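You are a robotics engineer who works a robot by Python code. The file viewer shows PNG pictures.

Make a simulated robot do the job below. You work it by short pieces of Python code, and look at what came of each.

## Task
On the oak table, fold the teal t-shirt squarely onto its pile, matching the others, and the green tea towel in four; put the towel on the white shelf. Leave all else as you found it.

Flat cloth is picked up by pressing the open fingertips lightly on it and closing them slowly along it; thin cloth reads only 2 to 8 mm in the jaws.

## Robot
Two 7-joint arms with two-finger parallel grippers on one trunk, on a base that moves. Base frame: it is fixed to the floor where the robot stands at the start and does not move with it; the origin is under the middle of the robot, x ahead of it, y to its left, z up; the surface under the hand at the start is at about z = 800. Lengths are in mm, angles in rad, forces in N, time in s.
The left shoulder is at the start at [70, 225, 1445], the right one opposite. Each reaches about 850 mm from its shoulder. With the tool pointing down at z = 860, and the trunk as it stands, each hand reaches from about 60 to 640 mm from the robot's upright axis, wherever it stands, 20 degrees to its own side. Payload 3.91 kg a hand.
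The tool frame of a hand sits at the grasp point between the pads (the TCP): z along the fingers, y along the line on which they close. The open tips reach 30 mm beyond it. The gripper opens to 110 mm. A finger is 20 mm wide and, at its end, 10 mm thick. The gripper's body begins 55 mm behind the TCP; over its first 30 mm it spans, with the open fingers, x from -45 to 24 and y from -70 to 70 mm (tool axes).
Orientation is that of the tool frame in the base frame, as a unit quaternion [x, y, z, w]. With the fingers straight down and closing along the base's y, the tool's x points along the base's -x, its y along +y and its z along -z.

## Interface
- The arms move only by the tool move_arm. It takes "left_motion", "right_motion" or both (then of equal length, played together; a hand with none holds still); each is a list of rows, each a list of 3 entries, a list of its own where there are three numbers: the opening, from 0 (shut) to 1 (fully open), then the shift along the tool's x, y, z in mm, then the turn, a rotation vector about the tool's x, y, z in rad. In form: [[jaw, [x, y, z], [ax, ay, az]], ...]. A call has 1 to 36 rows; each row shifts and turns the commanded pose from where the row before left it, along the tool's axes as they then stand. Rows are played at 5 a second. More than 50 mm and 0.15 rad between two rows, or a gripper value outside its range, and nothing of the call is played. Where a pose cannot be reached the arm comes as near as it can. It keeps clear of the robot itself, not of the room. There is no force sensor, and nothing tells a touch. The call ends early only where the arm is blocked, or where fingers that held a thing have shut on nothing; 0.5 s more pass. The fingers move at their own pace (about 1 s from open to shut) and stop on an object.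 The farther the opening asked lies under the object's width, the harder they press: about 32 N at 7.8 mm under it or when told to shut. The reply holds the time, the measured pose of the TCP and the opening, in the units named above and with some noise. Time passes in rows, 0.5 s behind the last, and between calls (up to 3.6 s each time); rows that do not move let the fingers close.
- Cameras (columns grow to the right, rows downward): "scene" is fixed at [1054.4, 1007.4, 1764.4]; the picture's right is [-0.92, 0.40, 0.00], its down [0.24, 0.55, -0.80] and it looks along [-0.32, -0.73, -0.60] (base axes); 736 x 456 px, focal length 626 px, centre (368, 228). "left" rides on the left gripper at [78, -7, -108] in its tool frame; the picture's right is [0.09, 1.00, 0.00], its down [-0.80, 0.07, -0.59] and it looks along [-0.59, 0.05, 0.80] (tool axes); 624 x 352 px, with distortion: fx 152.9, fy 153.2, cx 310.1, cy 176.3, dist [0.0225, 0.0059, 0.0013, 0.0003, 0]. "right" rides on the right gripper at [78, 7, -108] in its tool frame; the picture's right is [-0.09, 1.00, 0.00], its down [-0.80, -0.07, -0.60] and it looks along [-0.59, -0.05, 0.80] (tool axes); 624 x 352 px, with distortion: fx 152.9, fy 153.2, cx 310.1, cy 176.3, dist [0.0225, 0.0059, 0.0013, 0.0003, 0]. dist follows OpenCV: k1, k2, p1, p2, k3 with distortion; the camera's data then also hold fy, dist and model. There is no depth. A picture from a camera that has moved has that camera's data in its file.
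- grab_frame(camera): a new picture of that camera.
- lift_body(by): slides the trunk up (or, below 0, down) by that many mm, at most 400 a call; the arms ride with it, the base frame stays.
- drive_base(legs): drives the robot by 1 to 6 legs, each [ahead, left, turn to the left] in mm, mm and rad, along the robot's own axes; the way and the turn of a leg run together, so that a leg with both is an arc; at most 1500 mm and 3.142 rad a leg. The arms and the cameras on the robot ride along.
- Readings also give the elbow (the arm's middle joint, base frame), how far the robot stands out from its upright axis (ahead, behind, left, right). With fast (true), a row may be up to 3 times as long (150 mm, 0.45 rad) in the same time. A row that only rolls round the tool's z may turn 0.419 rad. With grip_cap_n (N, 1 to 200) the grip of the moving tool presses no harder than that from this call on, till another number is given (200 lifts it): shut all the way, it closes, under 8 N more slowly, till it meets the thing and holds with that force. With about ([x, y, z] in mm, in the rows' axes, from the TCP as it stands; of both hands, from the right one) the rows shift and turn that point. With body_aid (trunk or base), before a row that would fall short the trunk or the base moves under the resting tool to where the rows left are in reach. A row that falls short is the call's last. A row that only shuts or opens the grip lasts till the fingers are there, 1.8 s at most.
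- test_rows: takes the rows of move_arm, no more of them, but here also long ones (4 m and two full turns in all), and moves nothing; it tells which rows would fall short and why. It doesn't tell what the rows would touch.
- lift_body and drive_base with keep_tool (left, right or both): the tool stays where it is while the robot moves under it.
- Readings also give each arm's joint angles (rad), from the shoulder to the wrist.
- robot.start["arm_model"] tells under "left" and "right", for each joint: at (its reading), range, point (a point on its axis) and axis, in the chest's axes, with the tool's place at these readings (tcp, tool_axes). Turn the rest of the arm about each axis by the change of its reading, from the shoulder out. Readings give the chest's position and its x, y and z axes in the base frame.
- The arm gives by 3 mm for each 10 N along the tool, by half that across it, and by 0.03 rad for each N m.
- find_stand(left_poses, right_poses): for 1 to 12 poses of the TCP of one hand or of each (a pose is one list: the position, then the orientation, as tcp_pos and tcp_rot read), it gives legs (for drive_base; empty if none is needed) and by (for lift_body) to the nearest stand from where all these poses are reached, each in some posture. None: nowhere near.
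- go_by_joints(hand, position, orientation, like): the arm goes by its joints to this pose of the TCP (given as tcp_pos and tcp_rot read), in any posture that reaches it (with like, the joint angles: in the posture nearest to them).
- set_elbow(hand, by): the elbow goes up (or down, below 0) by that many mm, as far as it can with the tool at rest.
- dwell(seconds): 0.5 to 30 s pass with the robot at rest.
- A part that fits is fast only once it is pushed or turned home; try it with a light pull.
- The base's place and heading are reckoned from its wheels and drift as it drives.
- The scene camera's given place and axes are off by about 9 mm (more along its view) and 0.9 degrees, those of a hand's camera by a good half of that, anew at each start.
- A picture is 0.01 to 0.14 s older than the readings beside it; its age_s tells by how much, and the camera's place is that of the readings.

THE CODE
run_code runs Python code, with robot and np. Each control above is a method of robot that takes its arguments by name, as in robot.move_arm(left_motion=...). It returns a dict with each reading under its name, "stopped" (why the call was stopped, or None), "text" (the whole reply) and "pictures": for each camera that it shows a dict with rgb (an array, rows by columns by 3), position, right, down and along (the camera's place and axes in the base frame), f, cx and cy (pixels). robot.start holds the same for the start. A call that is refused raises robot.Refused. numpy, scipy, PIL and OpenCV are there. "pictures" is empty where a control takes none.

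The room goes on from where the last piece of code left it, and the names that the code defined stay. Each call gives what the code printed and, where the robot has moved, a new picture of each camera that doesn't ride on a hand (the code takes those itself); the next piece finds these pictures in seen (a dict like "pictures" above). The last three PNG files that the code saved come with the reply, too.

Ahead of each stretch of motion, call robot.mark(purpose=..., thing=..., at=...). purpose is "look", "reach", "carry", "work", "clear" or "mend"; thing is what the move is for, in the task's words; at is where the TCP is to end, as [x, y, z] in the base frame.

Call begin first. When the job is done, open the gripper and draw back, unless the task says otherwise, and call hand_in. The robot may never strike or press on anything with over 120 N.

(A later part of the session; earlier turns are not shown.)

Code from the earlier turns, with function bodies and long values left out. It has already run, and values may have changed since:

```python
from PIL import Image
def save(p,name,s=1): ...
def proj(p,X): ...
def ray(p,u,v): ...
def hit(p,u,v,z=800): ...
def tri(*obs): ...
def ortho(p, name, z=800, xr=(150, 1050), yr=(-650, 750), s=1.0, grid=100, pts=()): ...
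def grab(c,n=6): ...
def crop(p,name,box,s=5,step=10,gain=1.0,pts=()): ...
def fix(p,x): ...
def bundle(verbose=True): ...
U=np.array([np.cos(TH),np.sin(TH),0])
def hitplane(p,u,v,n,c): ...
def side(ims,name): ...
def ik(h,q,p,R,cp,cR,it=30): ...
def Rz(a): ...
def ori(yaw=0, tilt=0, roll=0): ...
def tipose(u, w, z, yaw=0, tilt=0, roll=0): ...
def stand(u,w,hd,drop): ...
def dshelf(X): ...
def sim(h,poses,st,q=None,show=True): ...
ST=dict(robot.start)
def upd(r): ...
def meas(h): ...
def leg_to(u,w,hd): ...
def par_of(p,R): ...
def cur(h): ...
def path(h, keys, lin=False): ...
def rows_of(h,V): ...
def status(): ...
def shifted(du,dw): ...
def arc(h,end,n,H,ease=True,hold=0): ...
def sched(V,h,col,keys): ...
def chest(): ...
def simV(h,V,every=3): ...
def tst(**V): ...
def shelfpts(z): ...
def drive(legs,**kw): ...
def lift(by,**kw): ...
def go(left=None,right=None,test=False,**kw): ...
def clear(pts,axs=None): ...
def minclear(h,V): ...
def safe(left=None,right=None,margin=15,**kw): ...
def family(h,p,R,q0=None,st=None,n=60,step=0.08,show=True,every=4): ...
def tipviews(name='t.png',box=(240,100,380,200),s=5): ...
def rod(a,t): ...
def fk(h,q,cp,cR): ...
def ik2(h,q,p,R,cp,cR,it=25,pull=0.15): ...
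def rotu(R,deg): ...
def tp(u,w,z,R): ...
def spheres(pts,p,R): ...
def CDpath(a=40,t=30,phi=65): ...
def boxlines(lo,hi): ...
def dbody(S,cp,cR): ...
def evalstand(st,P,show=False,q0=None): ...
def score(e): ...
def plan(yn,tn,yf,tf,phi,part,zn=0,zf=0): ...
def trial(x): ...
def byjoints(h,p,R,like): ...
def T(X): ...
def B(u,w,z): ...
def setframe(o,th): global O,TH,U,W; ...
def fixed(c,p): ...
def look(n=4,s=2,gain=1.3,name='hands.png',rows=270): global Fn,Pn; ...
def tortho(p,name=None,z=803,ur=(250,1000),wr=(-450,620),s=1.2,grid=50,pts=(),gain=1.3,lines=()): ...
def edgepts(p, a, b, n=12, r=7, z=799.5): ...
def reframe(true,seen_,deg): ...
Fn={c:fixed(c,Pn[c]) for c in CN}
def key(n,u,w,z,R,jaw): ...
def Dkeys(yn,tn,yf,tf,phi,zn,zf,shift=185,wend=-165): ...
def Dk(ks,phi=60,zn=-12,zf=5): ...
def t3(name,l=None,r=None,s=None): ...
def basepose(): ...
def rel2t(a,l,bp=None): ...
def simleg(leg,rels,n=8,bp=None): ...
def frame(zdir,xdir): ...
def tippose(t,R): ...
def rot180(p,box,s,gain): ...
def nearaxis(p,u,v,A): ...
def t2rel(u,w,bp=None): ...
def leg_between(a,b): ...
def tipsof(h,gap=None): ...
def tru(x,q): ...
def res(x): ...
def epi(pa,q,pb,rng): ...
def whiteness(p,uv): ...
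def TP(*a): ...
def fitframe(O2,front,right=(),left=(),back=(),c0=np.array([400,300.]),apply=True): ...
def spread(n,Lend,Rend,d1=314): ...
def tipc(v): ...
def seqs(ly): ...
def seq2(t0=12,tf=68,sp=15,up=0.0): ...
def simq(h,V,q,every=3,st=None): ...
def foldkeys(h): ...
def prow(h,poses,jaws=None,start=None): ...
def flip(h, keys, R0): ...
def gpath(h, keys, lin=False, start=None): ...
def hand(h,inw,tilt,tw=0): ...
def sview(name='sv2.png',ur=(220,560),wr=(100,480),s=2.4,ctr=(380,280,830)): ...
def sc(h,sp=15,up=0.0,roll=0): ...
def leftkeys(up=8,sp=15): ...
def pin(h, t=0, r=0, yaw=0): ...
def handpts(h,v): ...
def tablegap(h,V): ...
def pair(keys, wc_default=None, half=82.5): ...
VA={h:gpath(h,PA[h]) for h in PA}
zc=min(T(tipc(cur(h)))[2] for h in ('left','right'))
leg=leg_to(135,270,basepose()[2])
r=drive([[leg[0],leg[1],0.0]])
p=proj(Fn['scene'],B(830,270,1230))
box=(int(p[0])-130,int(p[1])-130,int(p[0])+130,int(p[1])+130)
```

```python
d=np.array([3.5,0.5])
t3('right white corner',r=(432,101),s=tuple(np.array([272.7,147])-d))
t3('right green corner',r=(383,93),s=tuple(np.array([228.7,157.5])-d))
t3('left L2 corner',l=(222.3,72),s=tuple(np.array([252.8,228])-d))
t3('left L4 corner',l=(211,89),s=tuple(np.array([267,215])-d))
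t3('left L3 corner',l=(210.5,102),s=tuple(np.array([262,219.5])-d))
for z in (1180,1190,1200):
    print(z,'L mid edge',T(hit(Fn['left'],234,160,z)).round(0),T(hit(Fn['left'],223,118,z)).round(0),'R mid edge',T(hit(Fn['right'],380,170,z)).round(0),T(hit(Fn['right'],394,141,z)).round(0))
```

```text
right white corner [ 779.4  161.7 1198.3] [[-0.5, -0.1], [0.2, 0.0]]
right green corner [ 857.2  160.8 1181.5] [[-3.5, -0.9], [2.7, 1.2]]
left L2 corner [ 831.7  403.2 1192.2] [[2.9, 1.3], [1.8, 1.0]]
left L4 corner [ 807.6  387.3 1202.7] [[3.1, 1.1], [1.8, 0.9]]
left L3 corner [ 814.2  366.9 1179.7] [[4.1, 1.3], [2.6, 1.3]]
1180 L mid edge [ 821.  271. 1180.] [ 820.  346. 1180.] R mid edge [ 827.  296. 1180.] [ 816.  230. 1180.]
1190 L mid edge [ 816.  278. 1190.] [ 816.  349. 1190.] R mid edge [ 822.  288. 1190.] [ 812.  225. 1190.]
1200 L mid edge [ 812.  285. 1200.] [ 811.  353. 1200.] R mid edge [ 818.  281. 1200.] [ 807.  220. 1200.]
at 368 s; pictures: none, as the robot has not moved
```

```python
old=dict(Fn['left']); old['position']=Fn['left']['position']-(B(820,350.2,1346.3)-B(600.5,362.5,1169.5))
X,e=tri((old,405.5,46),(Fn['left'],275.5,18)); print('back-left corner',T(X).round(1),e)
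for uu in (721,724):
    for q in ((362,25.5),(349.5,25.5)):
        dd=ray(old,*q); k=(uu-T(old['position'])[0])/(dd@U); print(uu,q,T(old['position']+k*dd).round(1))
crop(Pn['left'],'cl.png',(0,0,330,120),s=4,gain=0.95)
KB=[(5,700,268,1338,50,0),(8,672,268,1295,48,0),(11,700,268,1245,46,0),(15,780,268,1200,42,0),(21,897,268,1171,34,0)]
PB=pair(KB); VB={h:gpath(h,PB[h]) for h in PB}
for h in VB: simq(h,VB[h],ST[h+'_joint angles'],every=3)
print(np.array([T(tipc(v)) for v in VB['left']]).round(0).tolist())
print('far-most point of the hand',max(handpts(h,VB[h][-1])[:,0].max() for h in VB),'lowest',min(handpts(h,VB[h][-1])[:,2].min() for h in VB))
```

```text
back-left corner [ 972.9  477.6 1137.8] [array([-0.4,  0.9]), array([-0. , -1.3])]
721 (362, 25.5) [ 721.   476.1 1139.7]
721 (349.5, 25.5) [ 721.   476.1 1123.6]
724 (362, 25.5) [ 724.   476.5 1138.3]
724 (349.5, 25.5) [ 724.   476.5 1122. ]
3 q [ 2.1   0.55 -1.82  1.95 -1.24 -0.44  1.35] err 0 m 0.23 elb [ 440.  632. 1574.] j5 [ 532.  363. 1549.] [262. 721.]
6 q [ 2.18  0.55 -1.86  2.11 -1.28 -0.4   1.53] err 0 m 0.18 elb [ 430.  632. 1591.] j5 [ 487.  357. 1539.] [271. 720.]
9 q [ 2.14  0.51 -1.97  2.15 -1.21 -0.47  1.58] err 0 m 0.25 elb [ 440.  623. 1583.] j5 [ 489.  355. 1498.] [236. 720.]
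12 q [ 2.04  0.48 -2.05  1.98 -1.05 -0.5   1.42] err 0 m 0.41 elb [ 457.  615. 1559.] j5 [ 539.  361. 1459.] [177. 720.]
15 q [ 1.94  0.41 -2.09  1.7  -0.91 -0.4   1.22] err 0 m 0.47 elb [ 475.  597. 1536.] j5 [ 607.  366. 1433.] [123. 720.]
18 q [ 1.85  0.3  -2.1   1.37 -0.85 -0.23  1.07] err 0 m 0.40 elb [ 491.  566. 1514.] j5 [ 670.  364. 1421.] [104. 720.]
21 q [ 1.75  0.13 -2.1   0.93 -0.85 -0.    0.9 ] err 0 m 0.23 elb [ 506.  515. 1487.] j5 [ 732.  356. 1416.] [101. 720.]
3 q [ 2.11  0.55 -1.82  1.95 -1.26 -0.43  1.38] err 0 m 0.21 elb [ 447.  -98. 1576.] j5 [ 532.  174. 1550.] [263. 269.]
6 q [ 2.2   0.54 -1.88  2.12 -1.3  -0.4   1.56] err 0 m 0.17 elb [ 436.  -96. 1595.] j5 [ 487.  180. 1539.] [271. 271.]
9 q [ 2.16  0.5  -1.98  2.15 -1.22 -0.46  1.62] err 0 m 0.24 elb [ 447.  -86. 1587.] j5 [ 488.  182. 1497.] [236. 281.]
12 q [ 2.06  0.47 -2.07  1.99 -1.06 -0.49  1.46] err 0 m 0.40 elb [ 464.  -78. 1564.] j5 [ 539.  177. 1459.] [177. 289.]
15 q [ 1.96  0.41 -2.11  1.71 -0.92 -0.4   1.25] err 0 m 0.45 elb [ 481.  -62. 1539.] j5 [ 608.  171. 1433.] [123. 305.]
18 q [ 1.87  0.31 -2.11  1.39 -0.86 -0.23  1.09] err 0 m 0.41 elb [ 497.  -33. 1517.] j5 [ 671.  172. 1421.] [104. 334.]
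21 q [ 1.76  0.15 -2.11  0.96 -0.85 -0.01  0.93] err 0 m 0.25 elb [ 511.   16. 1490.] j5 [ 733.  180. 1416.] [101. 383.]
[[788.0, 350.0, 1346.0], [760.0, 350.0, 1345.0], [736.0, 350.0, 1343.0], [715.0, 350.0, 1341.0], [700.0, 350.0, 1338.0], [687.0, 350.0, 1329.0], [676.0, 350.0, 1312.0], [672.0, 350.0, 1295.0], [676.0, 350.0, 1278.0], [687.0, 350.0, 1261.0], [700.0, 350.0, 1245.0], [716.0, 350.0, 1232.0], [736.0, 350.0, 1219.0], [759.0, 350.0, 1208.0], [780.0, 350.0, 1200.0], [800.0, 350.0, 1193.0], [819.0, 350.0, 1187.0], [839.0, 350.0, 1181.0], [858.0, 350.0, 1176.0], [878.0, 350.0, 1173.0], [897.0, 350.0, 1171.0]]
far-most point of the hand 907.742694829672 lowest 1165.2633839586124
at 368 s; pictures: cl.png
```

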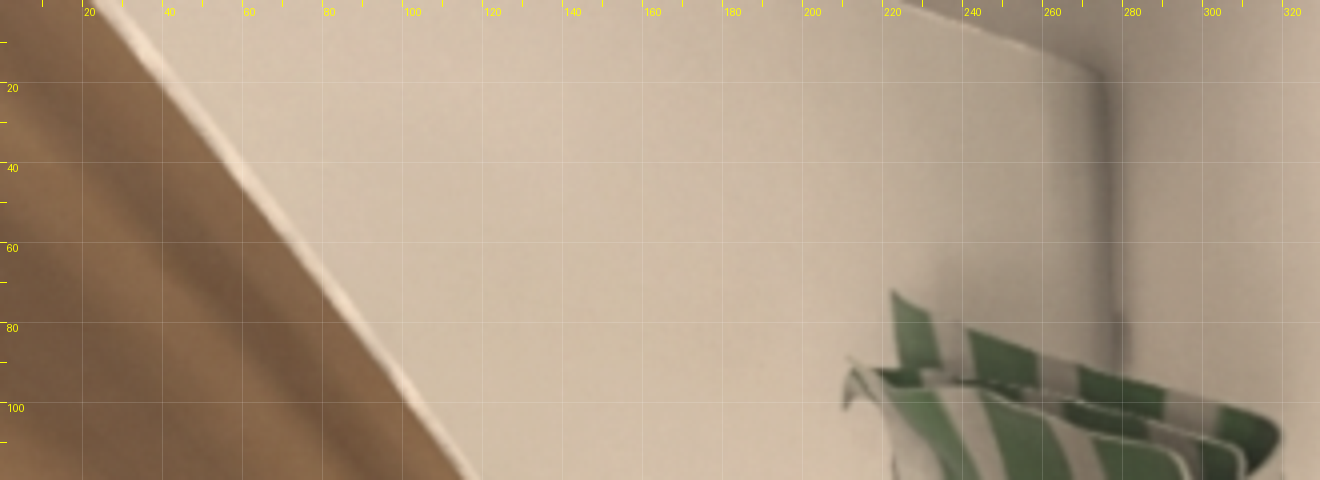

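```python
KB=[(4,705,256,1332,50,0),(7,672,250,1285,48,0),(10,698,250,1232,46,0),(14,780,250,1192,42,0),(20,895,250,1168,34,0)]
PB=pair(KB); VB={h:gpath(h,PB[h]) for h in PB}
print(tst(**VB))
assert tst(**VB).startswith('every')
robot.mark(purpose='carry',thing='green tea towel',at=[float(x) for x in B(890,250,1185)])
r=go(VB['left'],VB['right'])
look(4,gain=1.0,rows=260)
crop(Pn['scene'],'cs.png',(160,110,345,300),s=6,gain=1.1)
```

```text
every row is in reach
left 20 rows, max step 36.9 mm 0.023 rad
right 20 rows, max step 37.2 mm 0.023 rad
left cmd [ 895.   332.5 1167.9  -90.6    0.8  -34.     0. ] meas [ 893.8  333.4 1169.7  -90.6    1.   -34.4] open 3.5 q [ 1.74  0.12 -2.05  0.94 -0.88 -0.06  0.9 ] elb [ 501.  511. 1484.]
right cmd [ 895.   167.5 1167.9   90.6    0.8   34.     0. ] meas [ 894.   167.9 1168.2   90.8    0.7   34.1] open 9.7 q [ 1.72  0.24 -1.99  1.02 -0.89 -0.11  0.84] elb [ 503.  -11. 1481.]
at 373 s; pictures: scene, hands.png, cs.png
```

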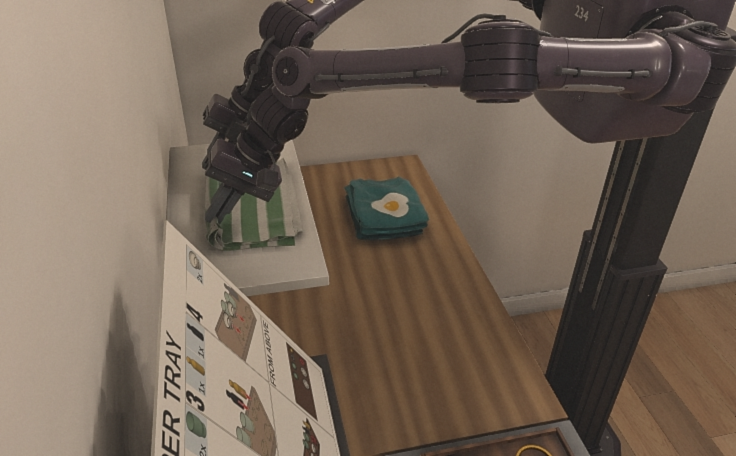

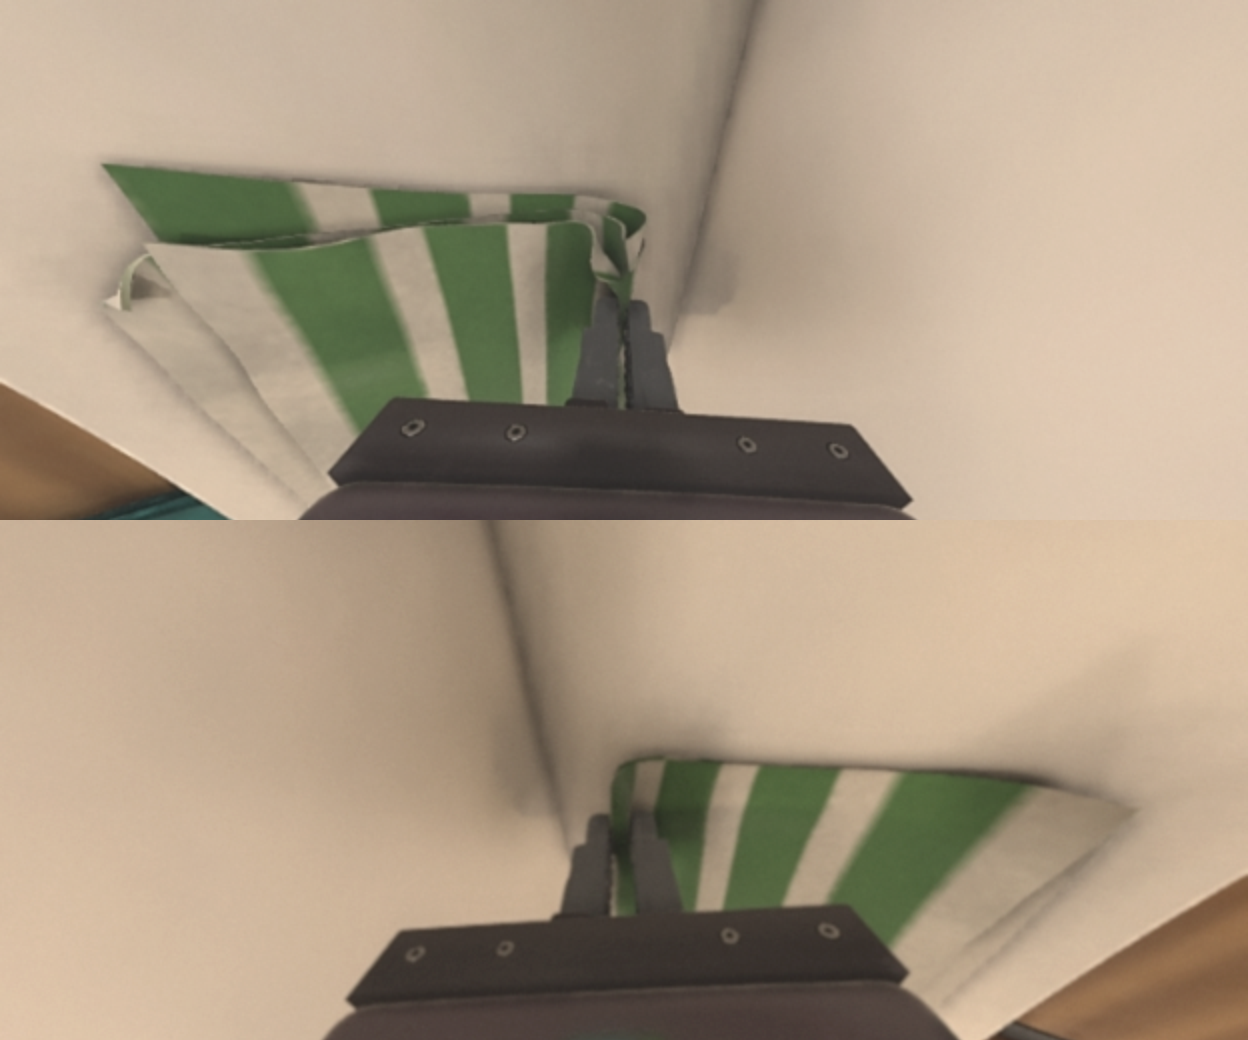

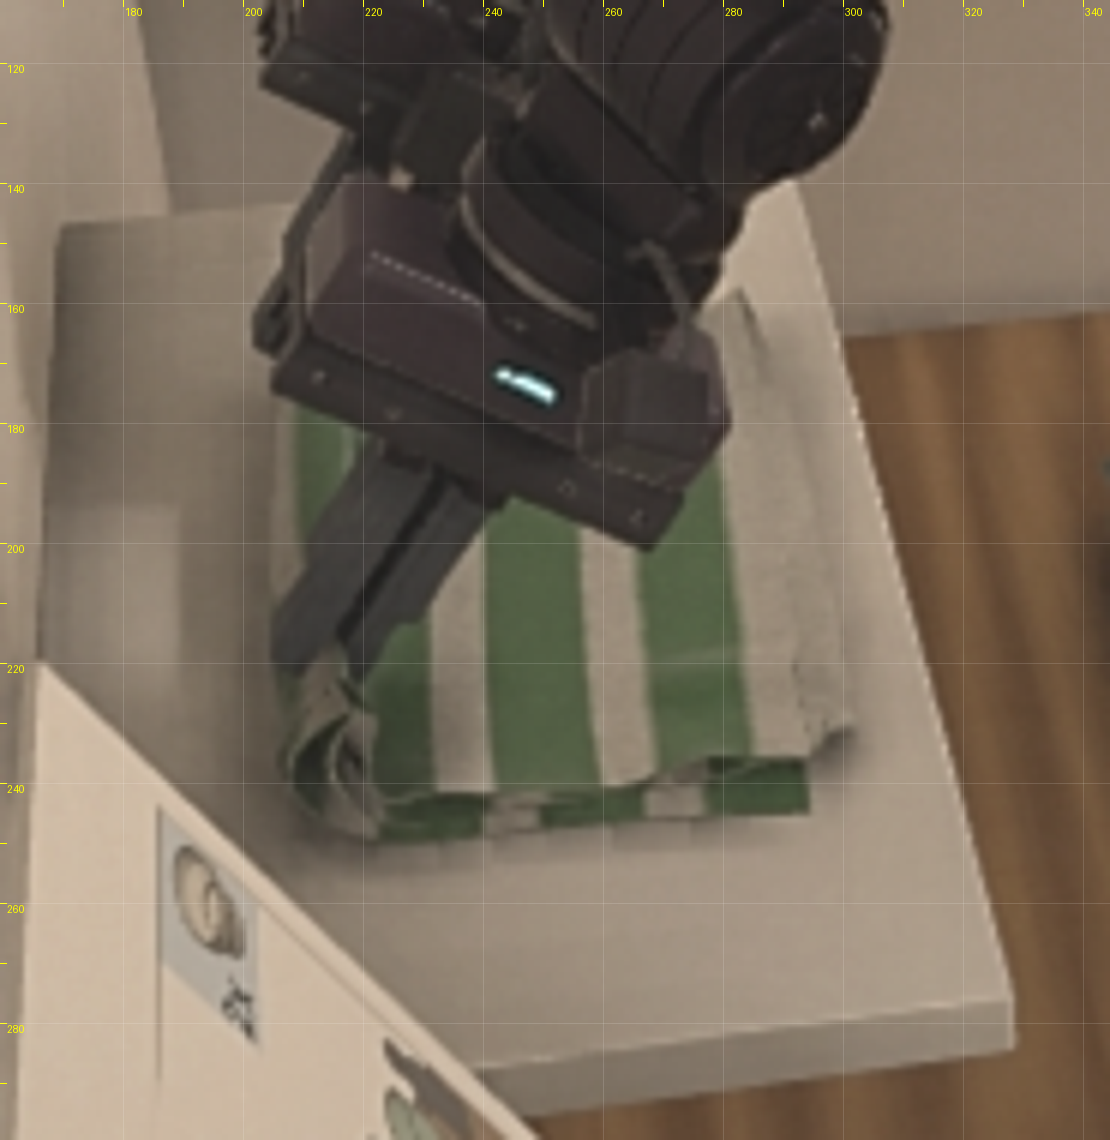

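```python
print(T(Fn['left']['position']),T(Fn['right']['position']))
for z in (1135,1140,1145,1150):
    print(z,'back',T(hit(Fn['left'],379,2,z)).round(0),T(hit(Fn['left'],357,95,z)).round(0),T(hit(Fn['right'],246,2,z)).round(0),T(hit(Fn['right'],268,100,z)).round(0),
      'front',T(hit(Fn['left'],0,191.5,z)).round(0),T(hit(Fn['left'],113,258,z)).round(0),T(hit(Fn['right'],622,178,z)).round(0),T(hit(Fn['right'],495,259,z)).round(0))
    print('   corners',T(hit(Fn['left'],51.5,82,z)).round(0),T(hit(Fn['left'],52,151,z)).round(0),T(hit(Fn['right'],567,145,z)).round(0))
t3('L2 corner',l=(51.5,82),s=(294.2-3.5,245-.5))
print(proj(Fn['scene'],tipc(cur('left'))))
crop(Pn['left'],'cl.png',(240,80,360,200),s=9,gain=1.3)
crop(Pn['right'],'cr.png',(270,90,390,200),s=9,gain=1.5)
```

```text
[ 810.225  413.874 1277.422] [ 811.897   89.227 1280.866]
1135 back [ 980.  458. 1135.] [ 983.  382. 1135.] [ 978.   47. 1135.] [ 980.  128. 1135.] front [ 721.  339. 1135.] [ 721.  260. 1135.] [ 722.  157. 1135.] [ 722.  251. 1135.]
   corners [ 762.  390. 1135.] [ 744.  357. 1135.] [ 745.  143. 1135.]
1140 back [ 974.  456. 1140.] [ 977.  384. 1140.] [ 973.   49. 1140.] [ 974.  127. 1140.] front [ 724.  341. 1140.] [ 724.  266. 1140.] [ 725.  155. 1140.] [ 725.  246. 1140.]
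   corners [ 764.  391. 1140.] [ 746.  359. 1140.] [ 747.  141. 1140.]
1145 back [ 968.  454. 1145.] [ 971.  385. 1145.] [ 967.   50. 1145.] [ 968.  126. 1145.] front [ 727.  344. 1145.] [ 727.  271. 1145.] [ 728.  152. 1145.] [ 728.  240. 1145.]
   corners [ 766.  391. 1145.] [ 749.  361. 1145.] [ 749.  139. 1145.]
1150 back [ 962.  453. 1150.] [ 965.  386. 1150.] [ 961.   52. 1150.] [ 962.  124. 1150.] front [ 730.  346. 1150.] [ 731.  277. 1150.] [ 731.  150. 1150.] [ 731.  235. 1150.]
   corners [ 767.  392. 1150.] [ 751.  363. 1150.] [ 752.  137. 1150.]
L2 corner [ 768.7  392.1 1144.4] [[12.5, -1.4], [1.7, -1.0]]
[210.296 219.636]
at 373 s; pictures: cl.png, cr.png
```

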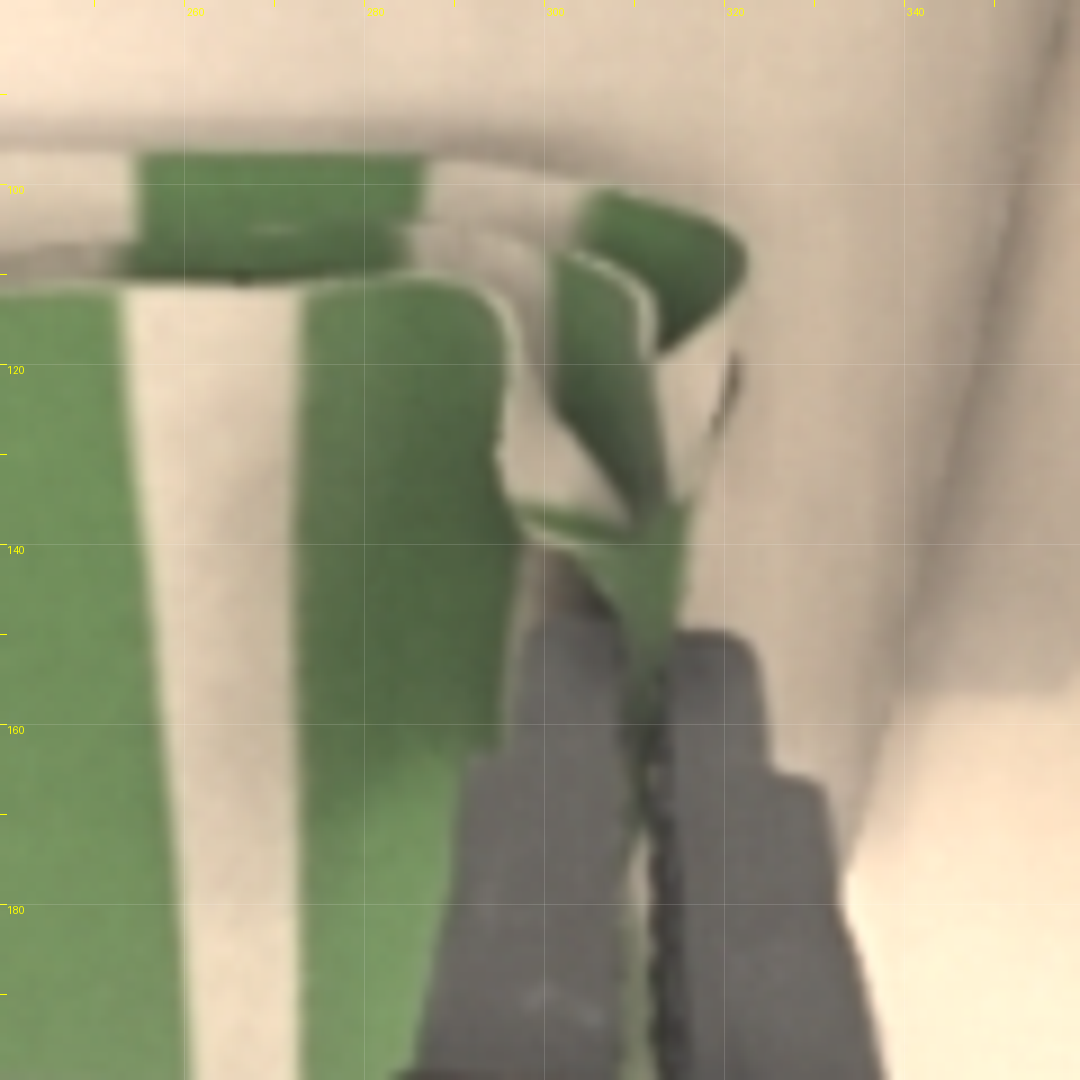

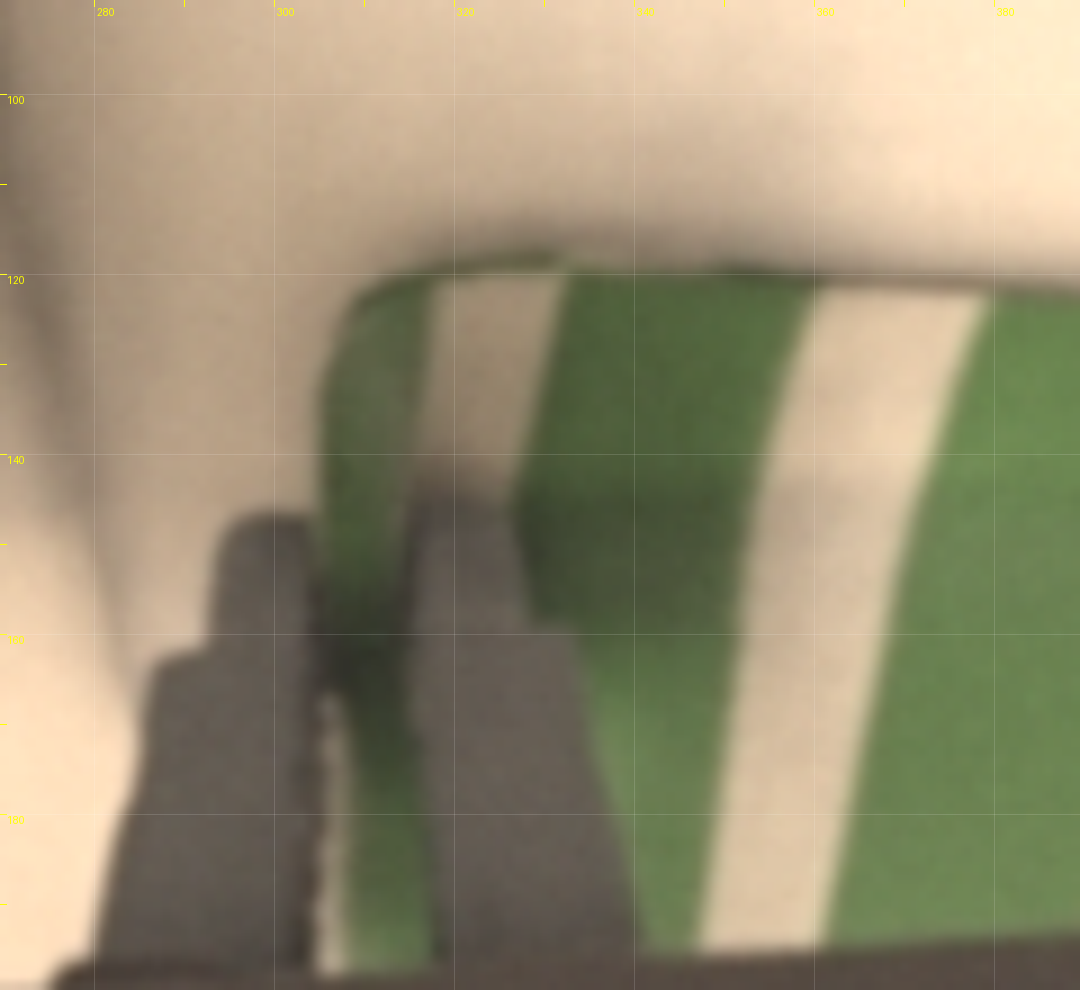

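```python
KC=[(3,908,250,1158,33,0),(4,909,250,1159,33,24),(5,911,250,1161,33,24),(8,927,250,1163,35,24),(10,926,250,1186,36,24),(13,895,250,1225,38,24)]
PC=pair(KC); VC={h:gpath(h,PC[h]) for h in PC}
t=tst(**VC); print(t); assert t.startswith('every')
print('far',max(handpts(h,v)[:,0].max() for h in VC for v in VC[h]),'low',min(handpts(h,v)[:,2].min() for h in VC for v in VC[h]))
robot.mark(purpose='clear',thing='green tea towel',at=[float(x) for x in B(877,250,1249)])
r=go(VC['left'],VC['right'])
look(4,gain=1.0,rows=260)
crop(Pn['scene'],'cs.png',(160,110,345,300),s=6,gain=1.1)
```

```text
every row is in reach
far 945.1214478652582 low 1146.8715730334818
left 13 rows, max step 20.3 mm 0.012 rad
right 13 rows, max step 20.3 mm 0.012 rad
left cmd [ 895.   332.5 1224.9  -90.6    0.8  -38.    24. ] meas [ 892.   332.9 1227.2  -90.8    0.9  -37.9] open 24.5 q [ 1.85  0.16 -2.04  1.06 -0.91 -0.08  0.95] elb [ 493.  525. 1518.]
right cmd [ 895.   167.5 1224.9   90.6    0.8   38.    24. ] meas [ 891.8  167.3 1227.1   90.6    0.8   37.9] open 23.8 q [ 1.83  0.3  -1.97  1.14 -0.93 -0.14  0.88] elb [ 494.  -27. 1511.]
at 377 s; pictures: scene, hands.png, cs.png
```

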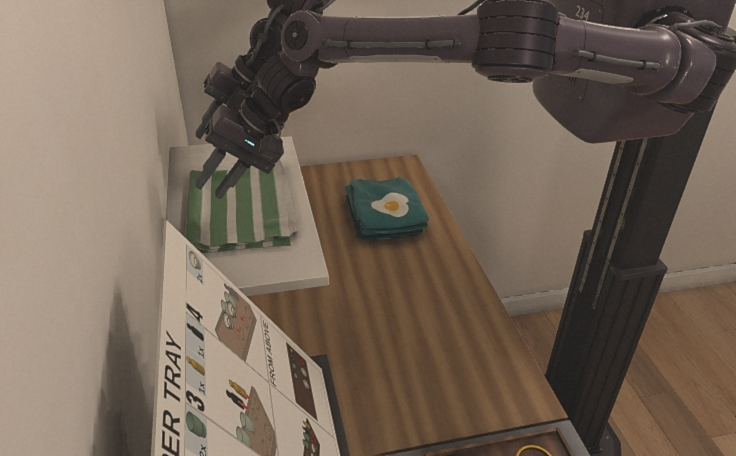

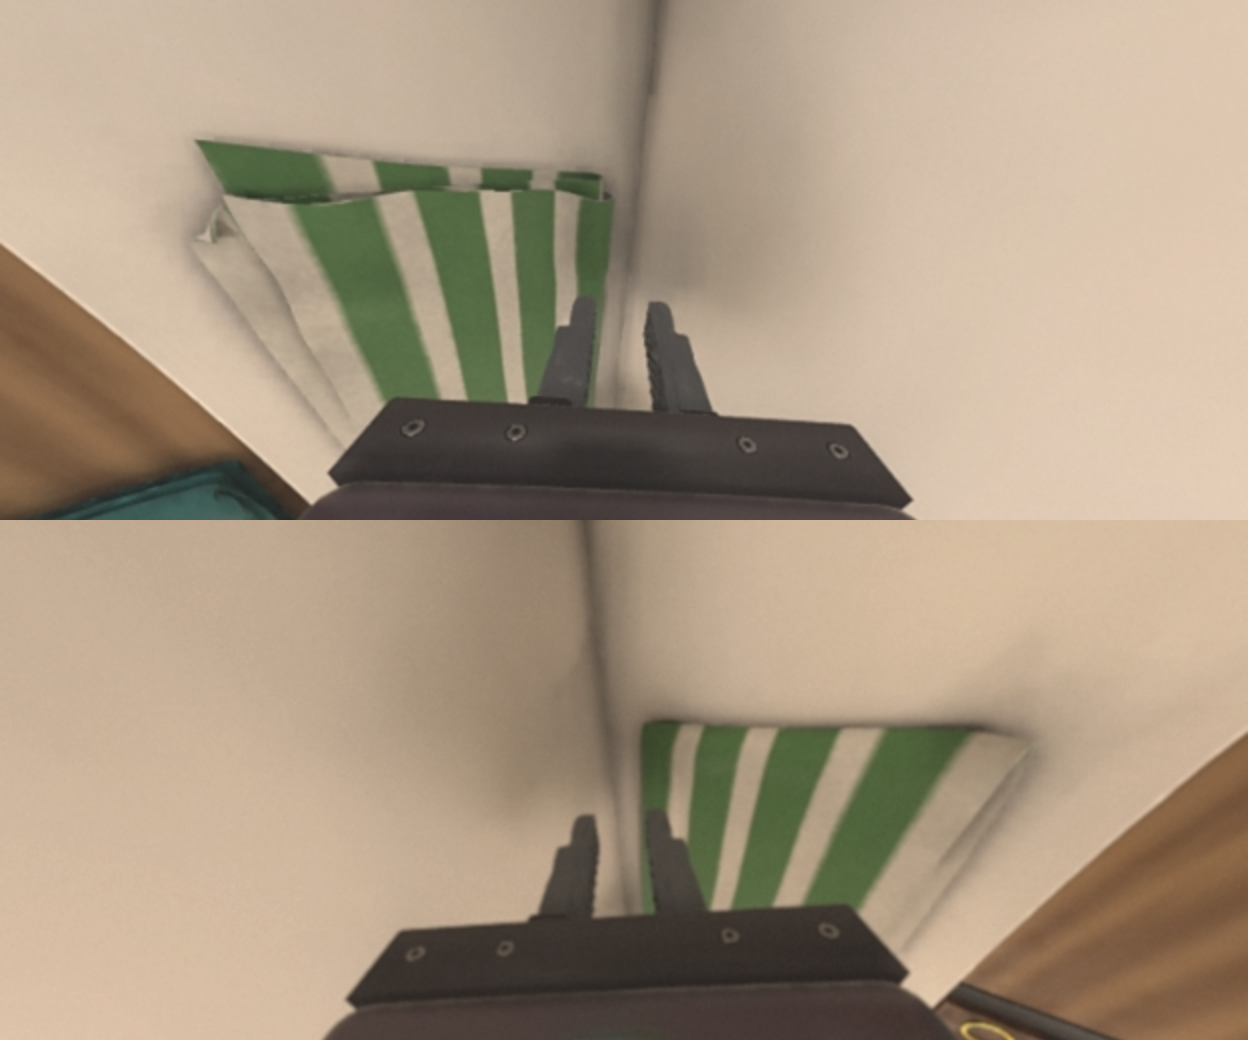

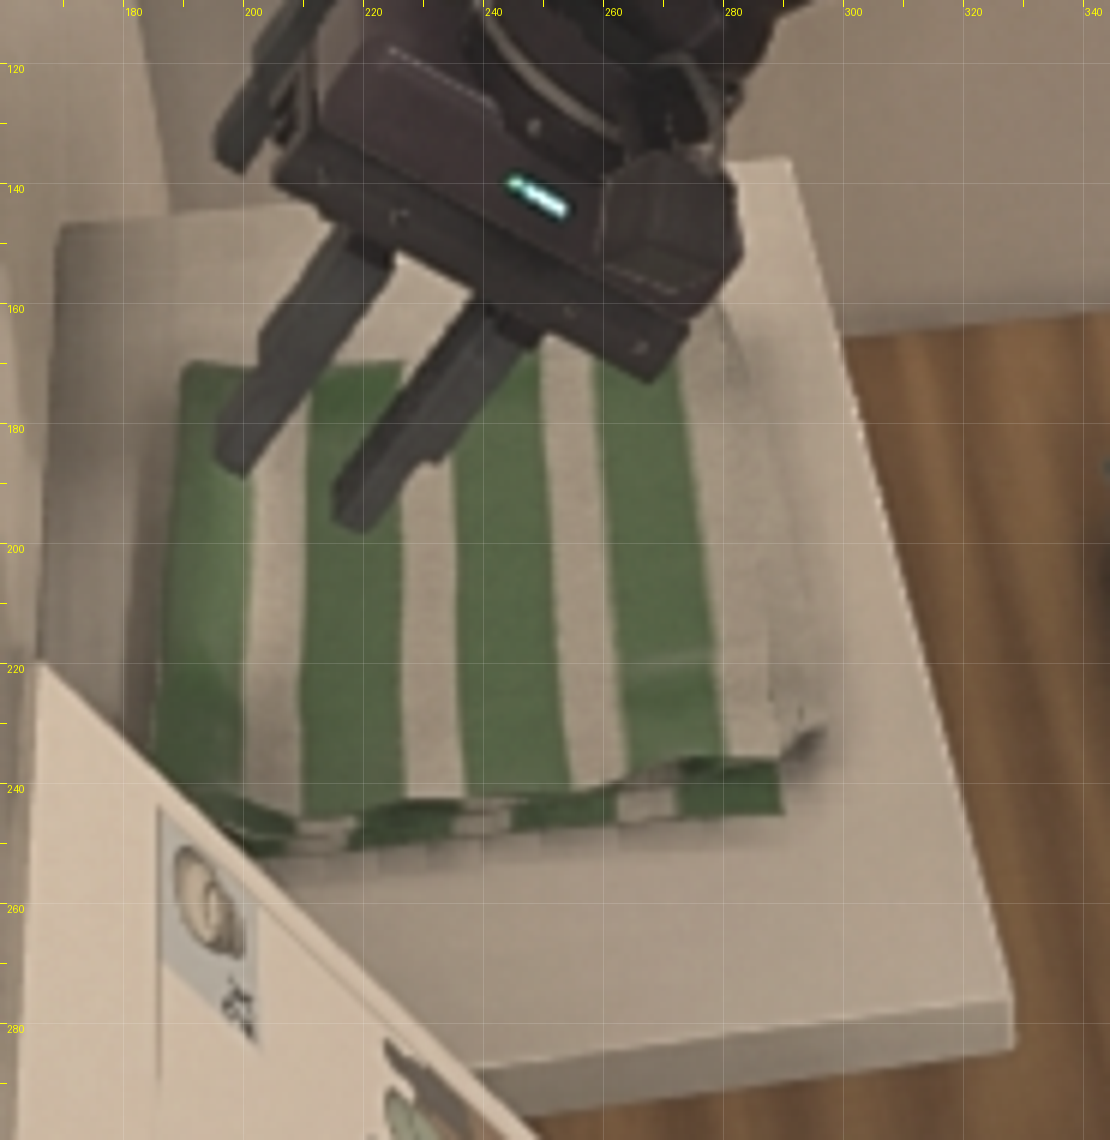

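```python
ims=[tortho(Fn[c],None,z=1143,ur=(700,1000),wr=wr,s=3,grid=20,gain=1.2) for c,wr in (('left',(220,440)),('right',(90,310)))]
side(ims,'o3.png')
crop(Pn['left'],'cl.png',(85,60,325,150),s=6,gain=1.3)
t3('L3 curl tip',l=(110,104),s=(291.5-3.5,235.5))
for nm,c,q,z in (('L2 corner','left',(97.5,70),1141),('L4 corner','left',(111,97.5),1150),('L3 corner','left',(98,120),1145),('crease left inner','left',(300.5,87),1143),('crease left outer','left',(306,98),1147),('right white','right',(515,111),1148),('crease right','right',(322,101),1146)):
    print(nm,T(hit(Fn[c],*q,z)).round(0))
```

```text
L3 curl tip [ 770.8  371.8 1147.1] [[5.7, -0.6], [1.5, -0.5]]
L2 corner [ 772.  390. 1141.]
L4 corner [ 771.  376. 1150.]
L3 corner [ 757.  361. 1145.]
crease left inner [ 936.  382. 1143.]
crease left outer [ 943.  370. 1147.]
right white [ 762.  135. 1148.]
crease right [ 933.  137. 1146.]
at 377 s; pictures: o3.png, cl.png
```

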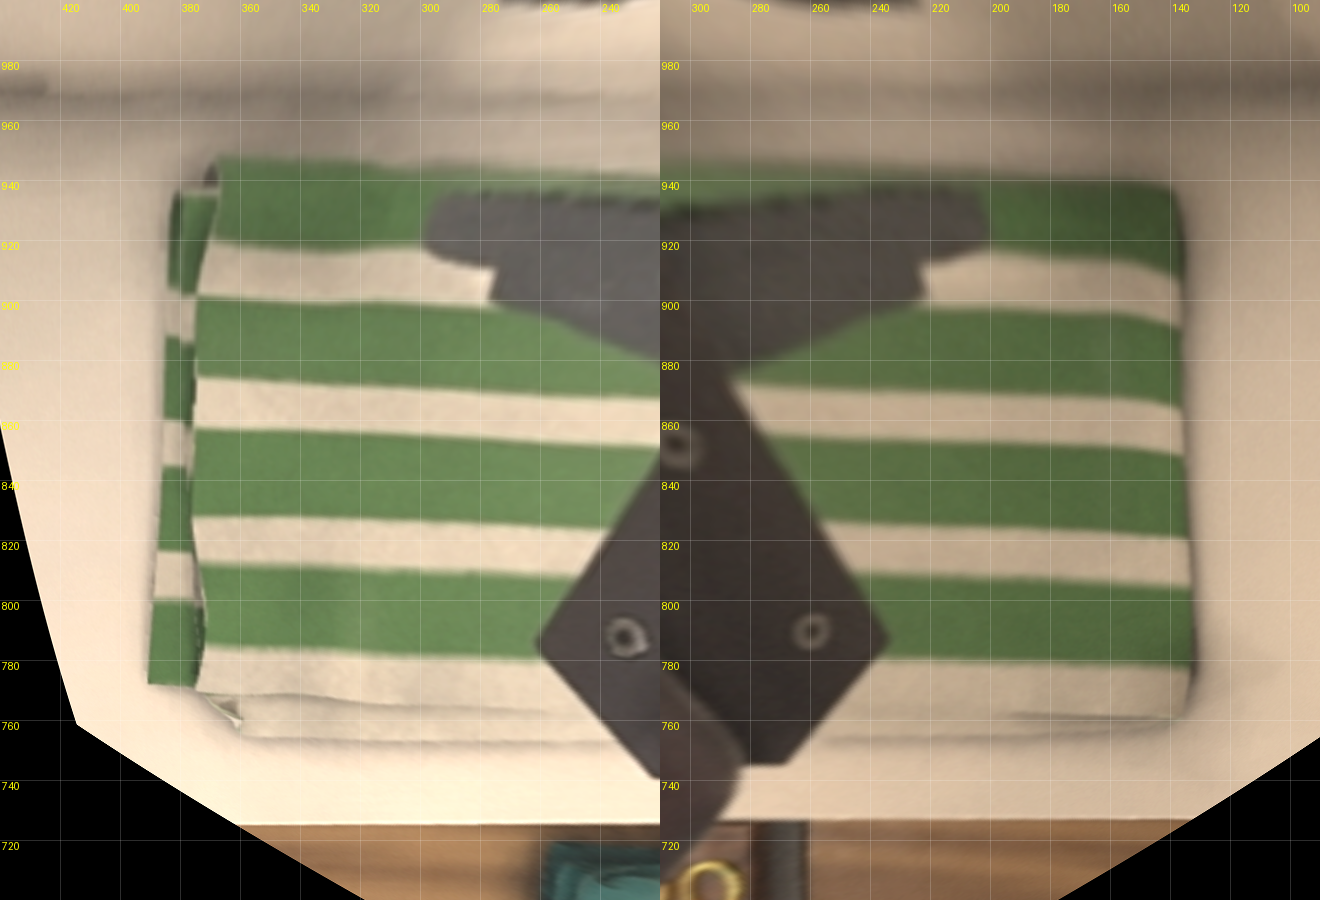

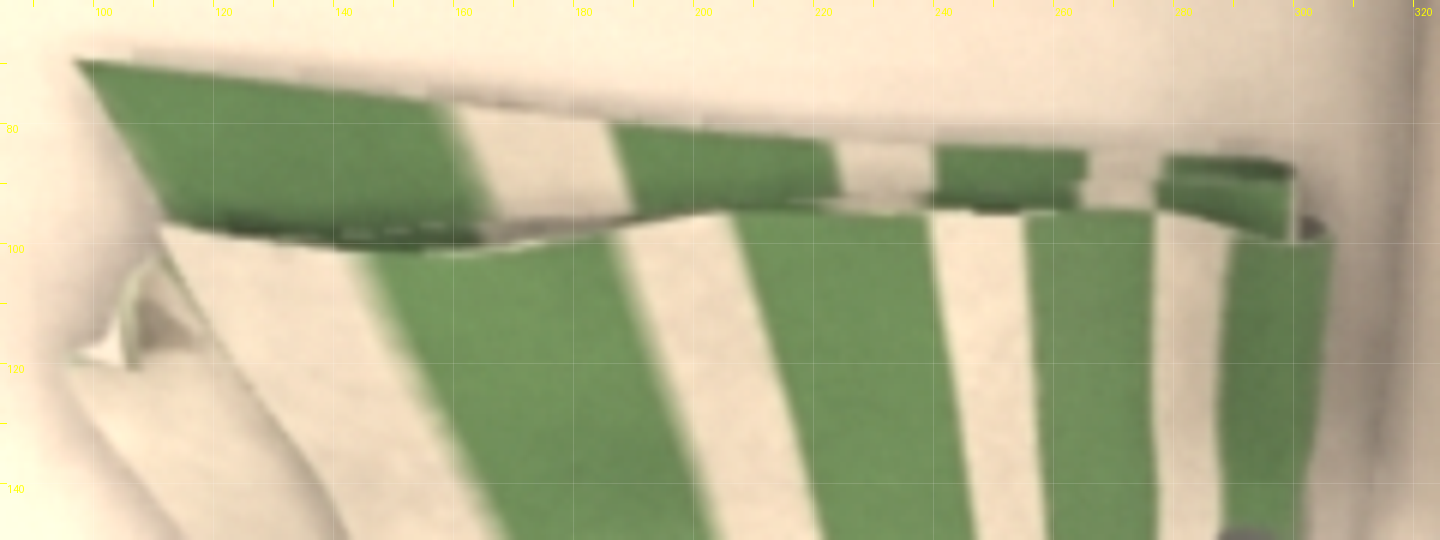

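```python
KD=[(4,790,255,1258,40,90),(8,655,262,1262,42,110)]
PD=pair(KD); VD={h:gpath(h,PD[h]) for h in PD}
for h in VD: simq(h,VD[h],ST[h+'_joint angles'],every=4)
t=tst(**VD); print(t); assert t.startswith('every')
robot.mark(purpose='clear',thing='green tea towel',at=[float(x) for x in B(635,262,1284)])
r=go(VD['left'],VD['right'])
look(6,gain=1.1,rows=352)
crop(Pn['scene'],'a.png',(160,125,340,295),s=5,gain=1.15,step=0); crop(Pn['scene'],'b.png',(325,150,455,265),s=7,gain=1.6,step=0)
side([Image.open('a.png'),Image.open('b.png')],'final.png')
```

```text
4 q [ 1.99  0.39 -1.97  1.61 -1.05 -0.27  1.19] err 0 m 0.42 elb [ 471.  589. 1552.] j5 [ 616.  350. 1494.] [180. 707.]
8 q [ 2.13  0.5  -1.95  2.16 -1.24 -0.39  1.61] err 0 m 0.23 elb [ 443.  618. 1581.] j5 [ 482.  348. 1496.] [238. 714.]
4 q [ 1.95  0.49 -1.92  1.66 -1.08 -0.32  1.14] err 0 m 0.38 elb [ 472.  -83. 1538.] j5 [ 619.  158. 1495.] [180. 284.]
8 q [ 2.09  0.55 -1.91  2.18 -1.29 -0.41  1.61] err 0 m 0.18 elb [ 450.  -99. 1569.] j5 [ 484.  175. 1497.] [238. 268.]
every row is in reach
left 8 rows, max step 36.9 mm 0.009 rad
right 8 rows, max step 36.9 mm 0.009 rad
left cmd [ 655.   344.5 1261.9  -90.7    0.7  -42.   110. ] meas [ 652.7  345.9 1263.   -90.7    1.   -42. ] open 108.5 q [ 2.11  0.51 -1.92  2.17 -1.26 -0.39  1.62] elb [ 438.  622. 1578.]
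right cmd [ 655.   179.5 1261.9   90.7    0.7   42.   110. ] meas [ 653.3  179.9 1262.5   90.8    0.8   42. ] open 108.0 q [ 2.14  0.54 -1.95  2.19 -1.25 -0.39  1.62] elb [ 439.  -96. 1581.]
at 379 s; pictures: scene, a.png, b.png, final.png
```

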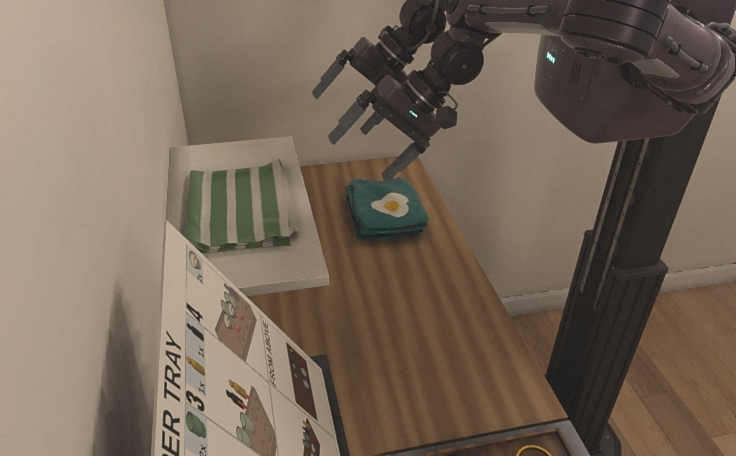

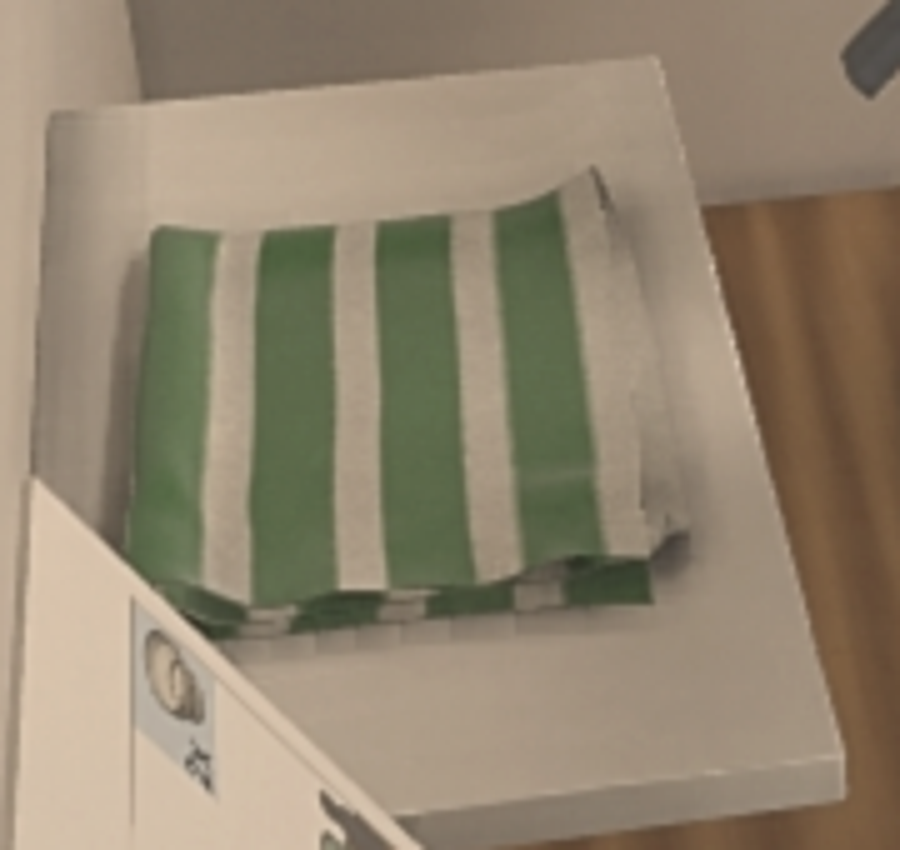

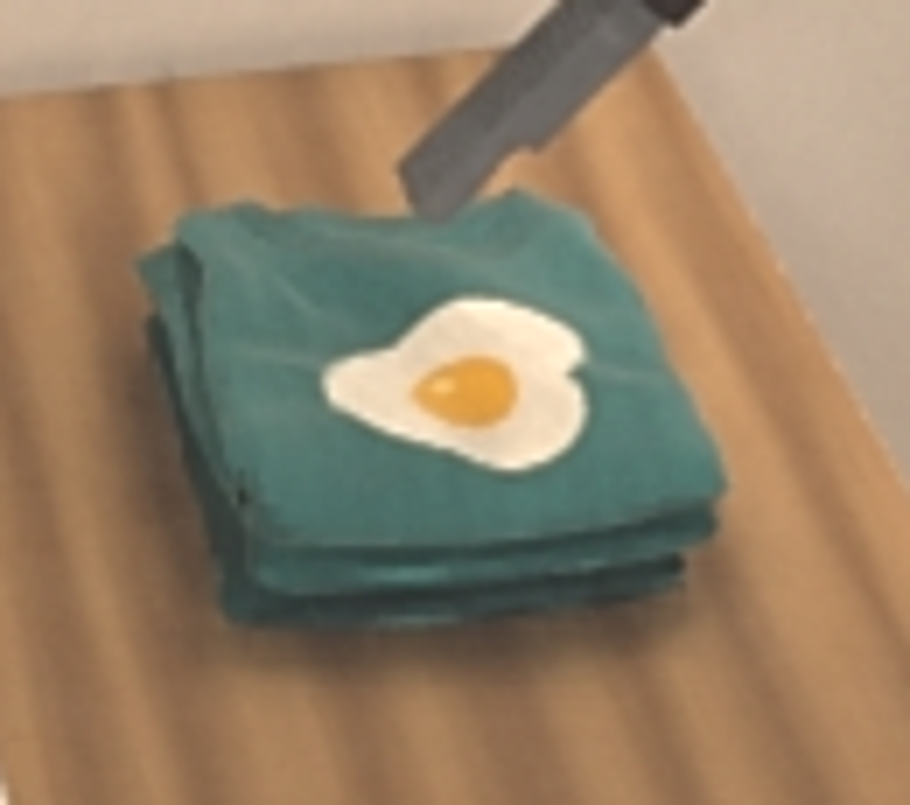

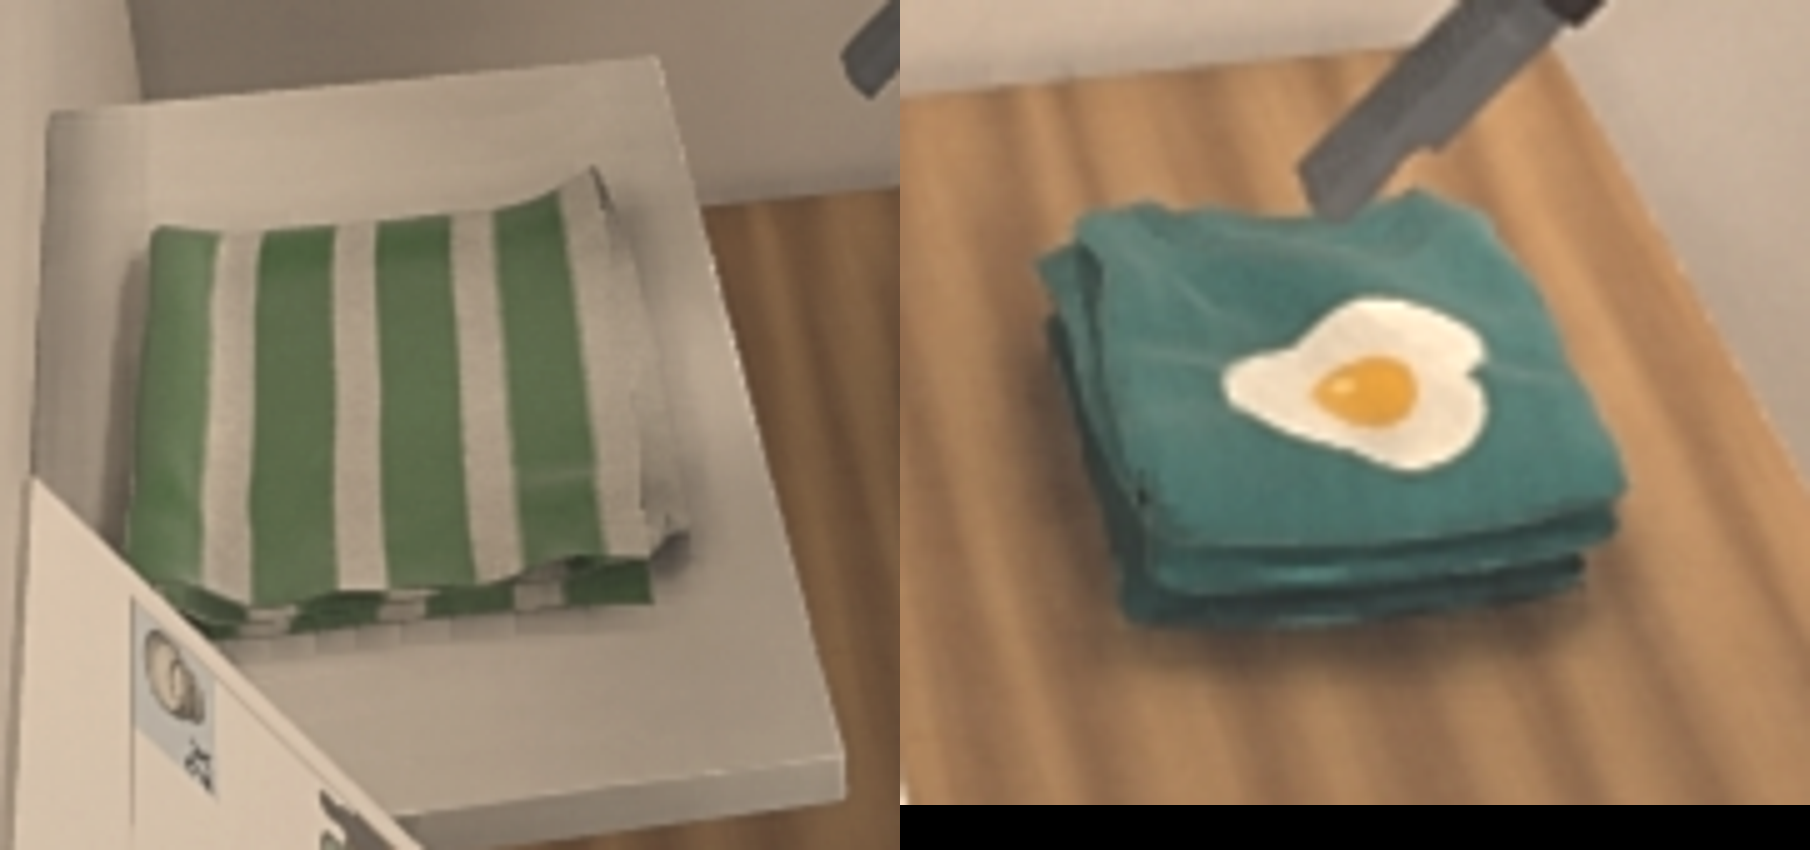

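```python
crop(Pn['right'],'cr.png',(200,90,380,230),s=7,gain=1.2)
a=Image.fromarray(robot.start['pictures']['scene']['rgb']); b=Image.fromarray(np.clip(Pn['scene']['rgb'],0,255).astype(np.uint8))
side([a,b],'cmp.png')
crop(Pn['right'],'full.png',(0,0,624,352),s=2,gain=1.3,step=0)
print(proj(Fn['right'],B(762,135,1150)),proj(Fn['right'],B(762,135,1165)))
```

```text
[305.52   83.147] [299.108  84.707]
at 379 s; pictures: cr.png, cmp.png, full.png
```

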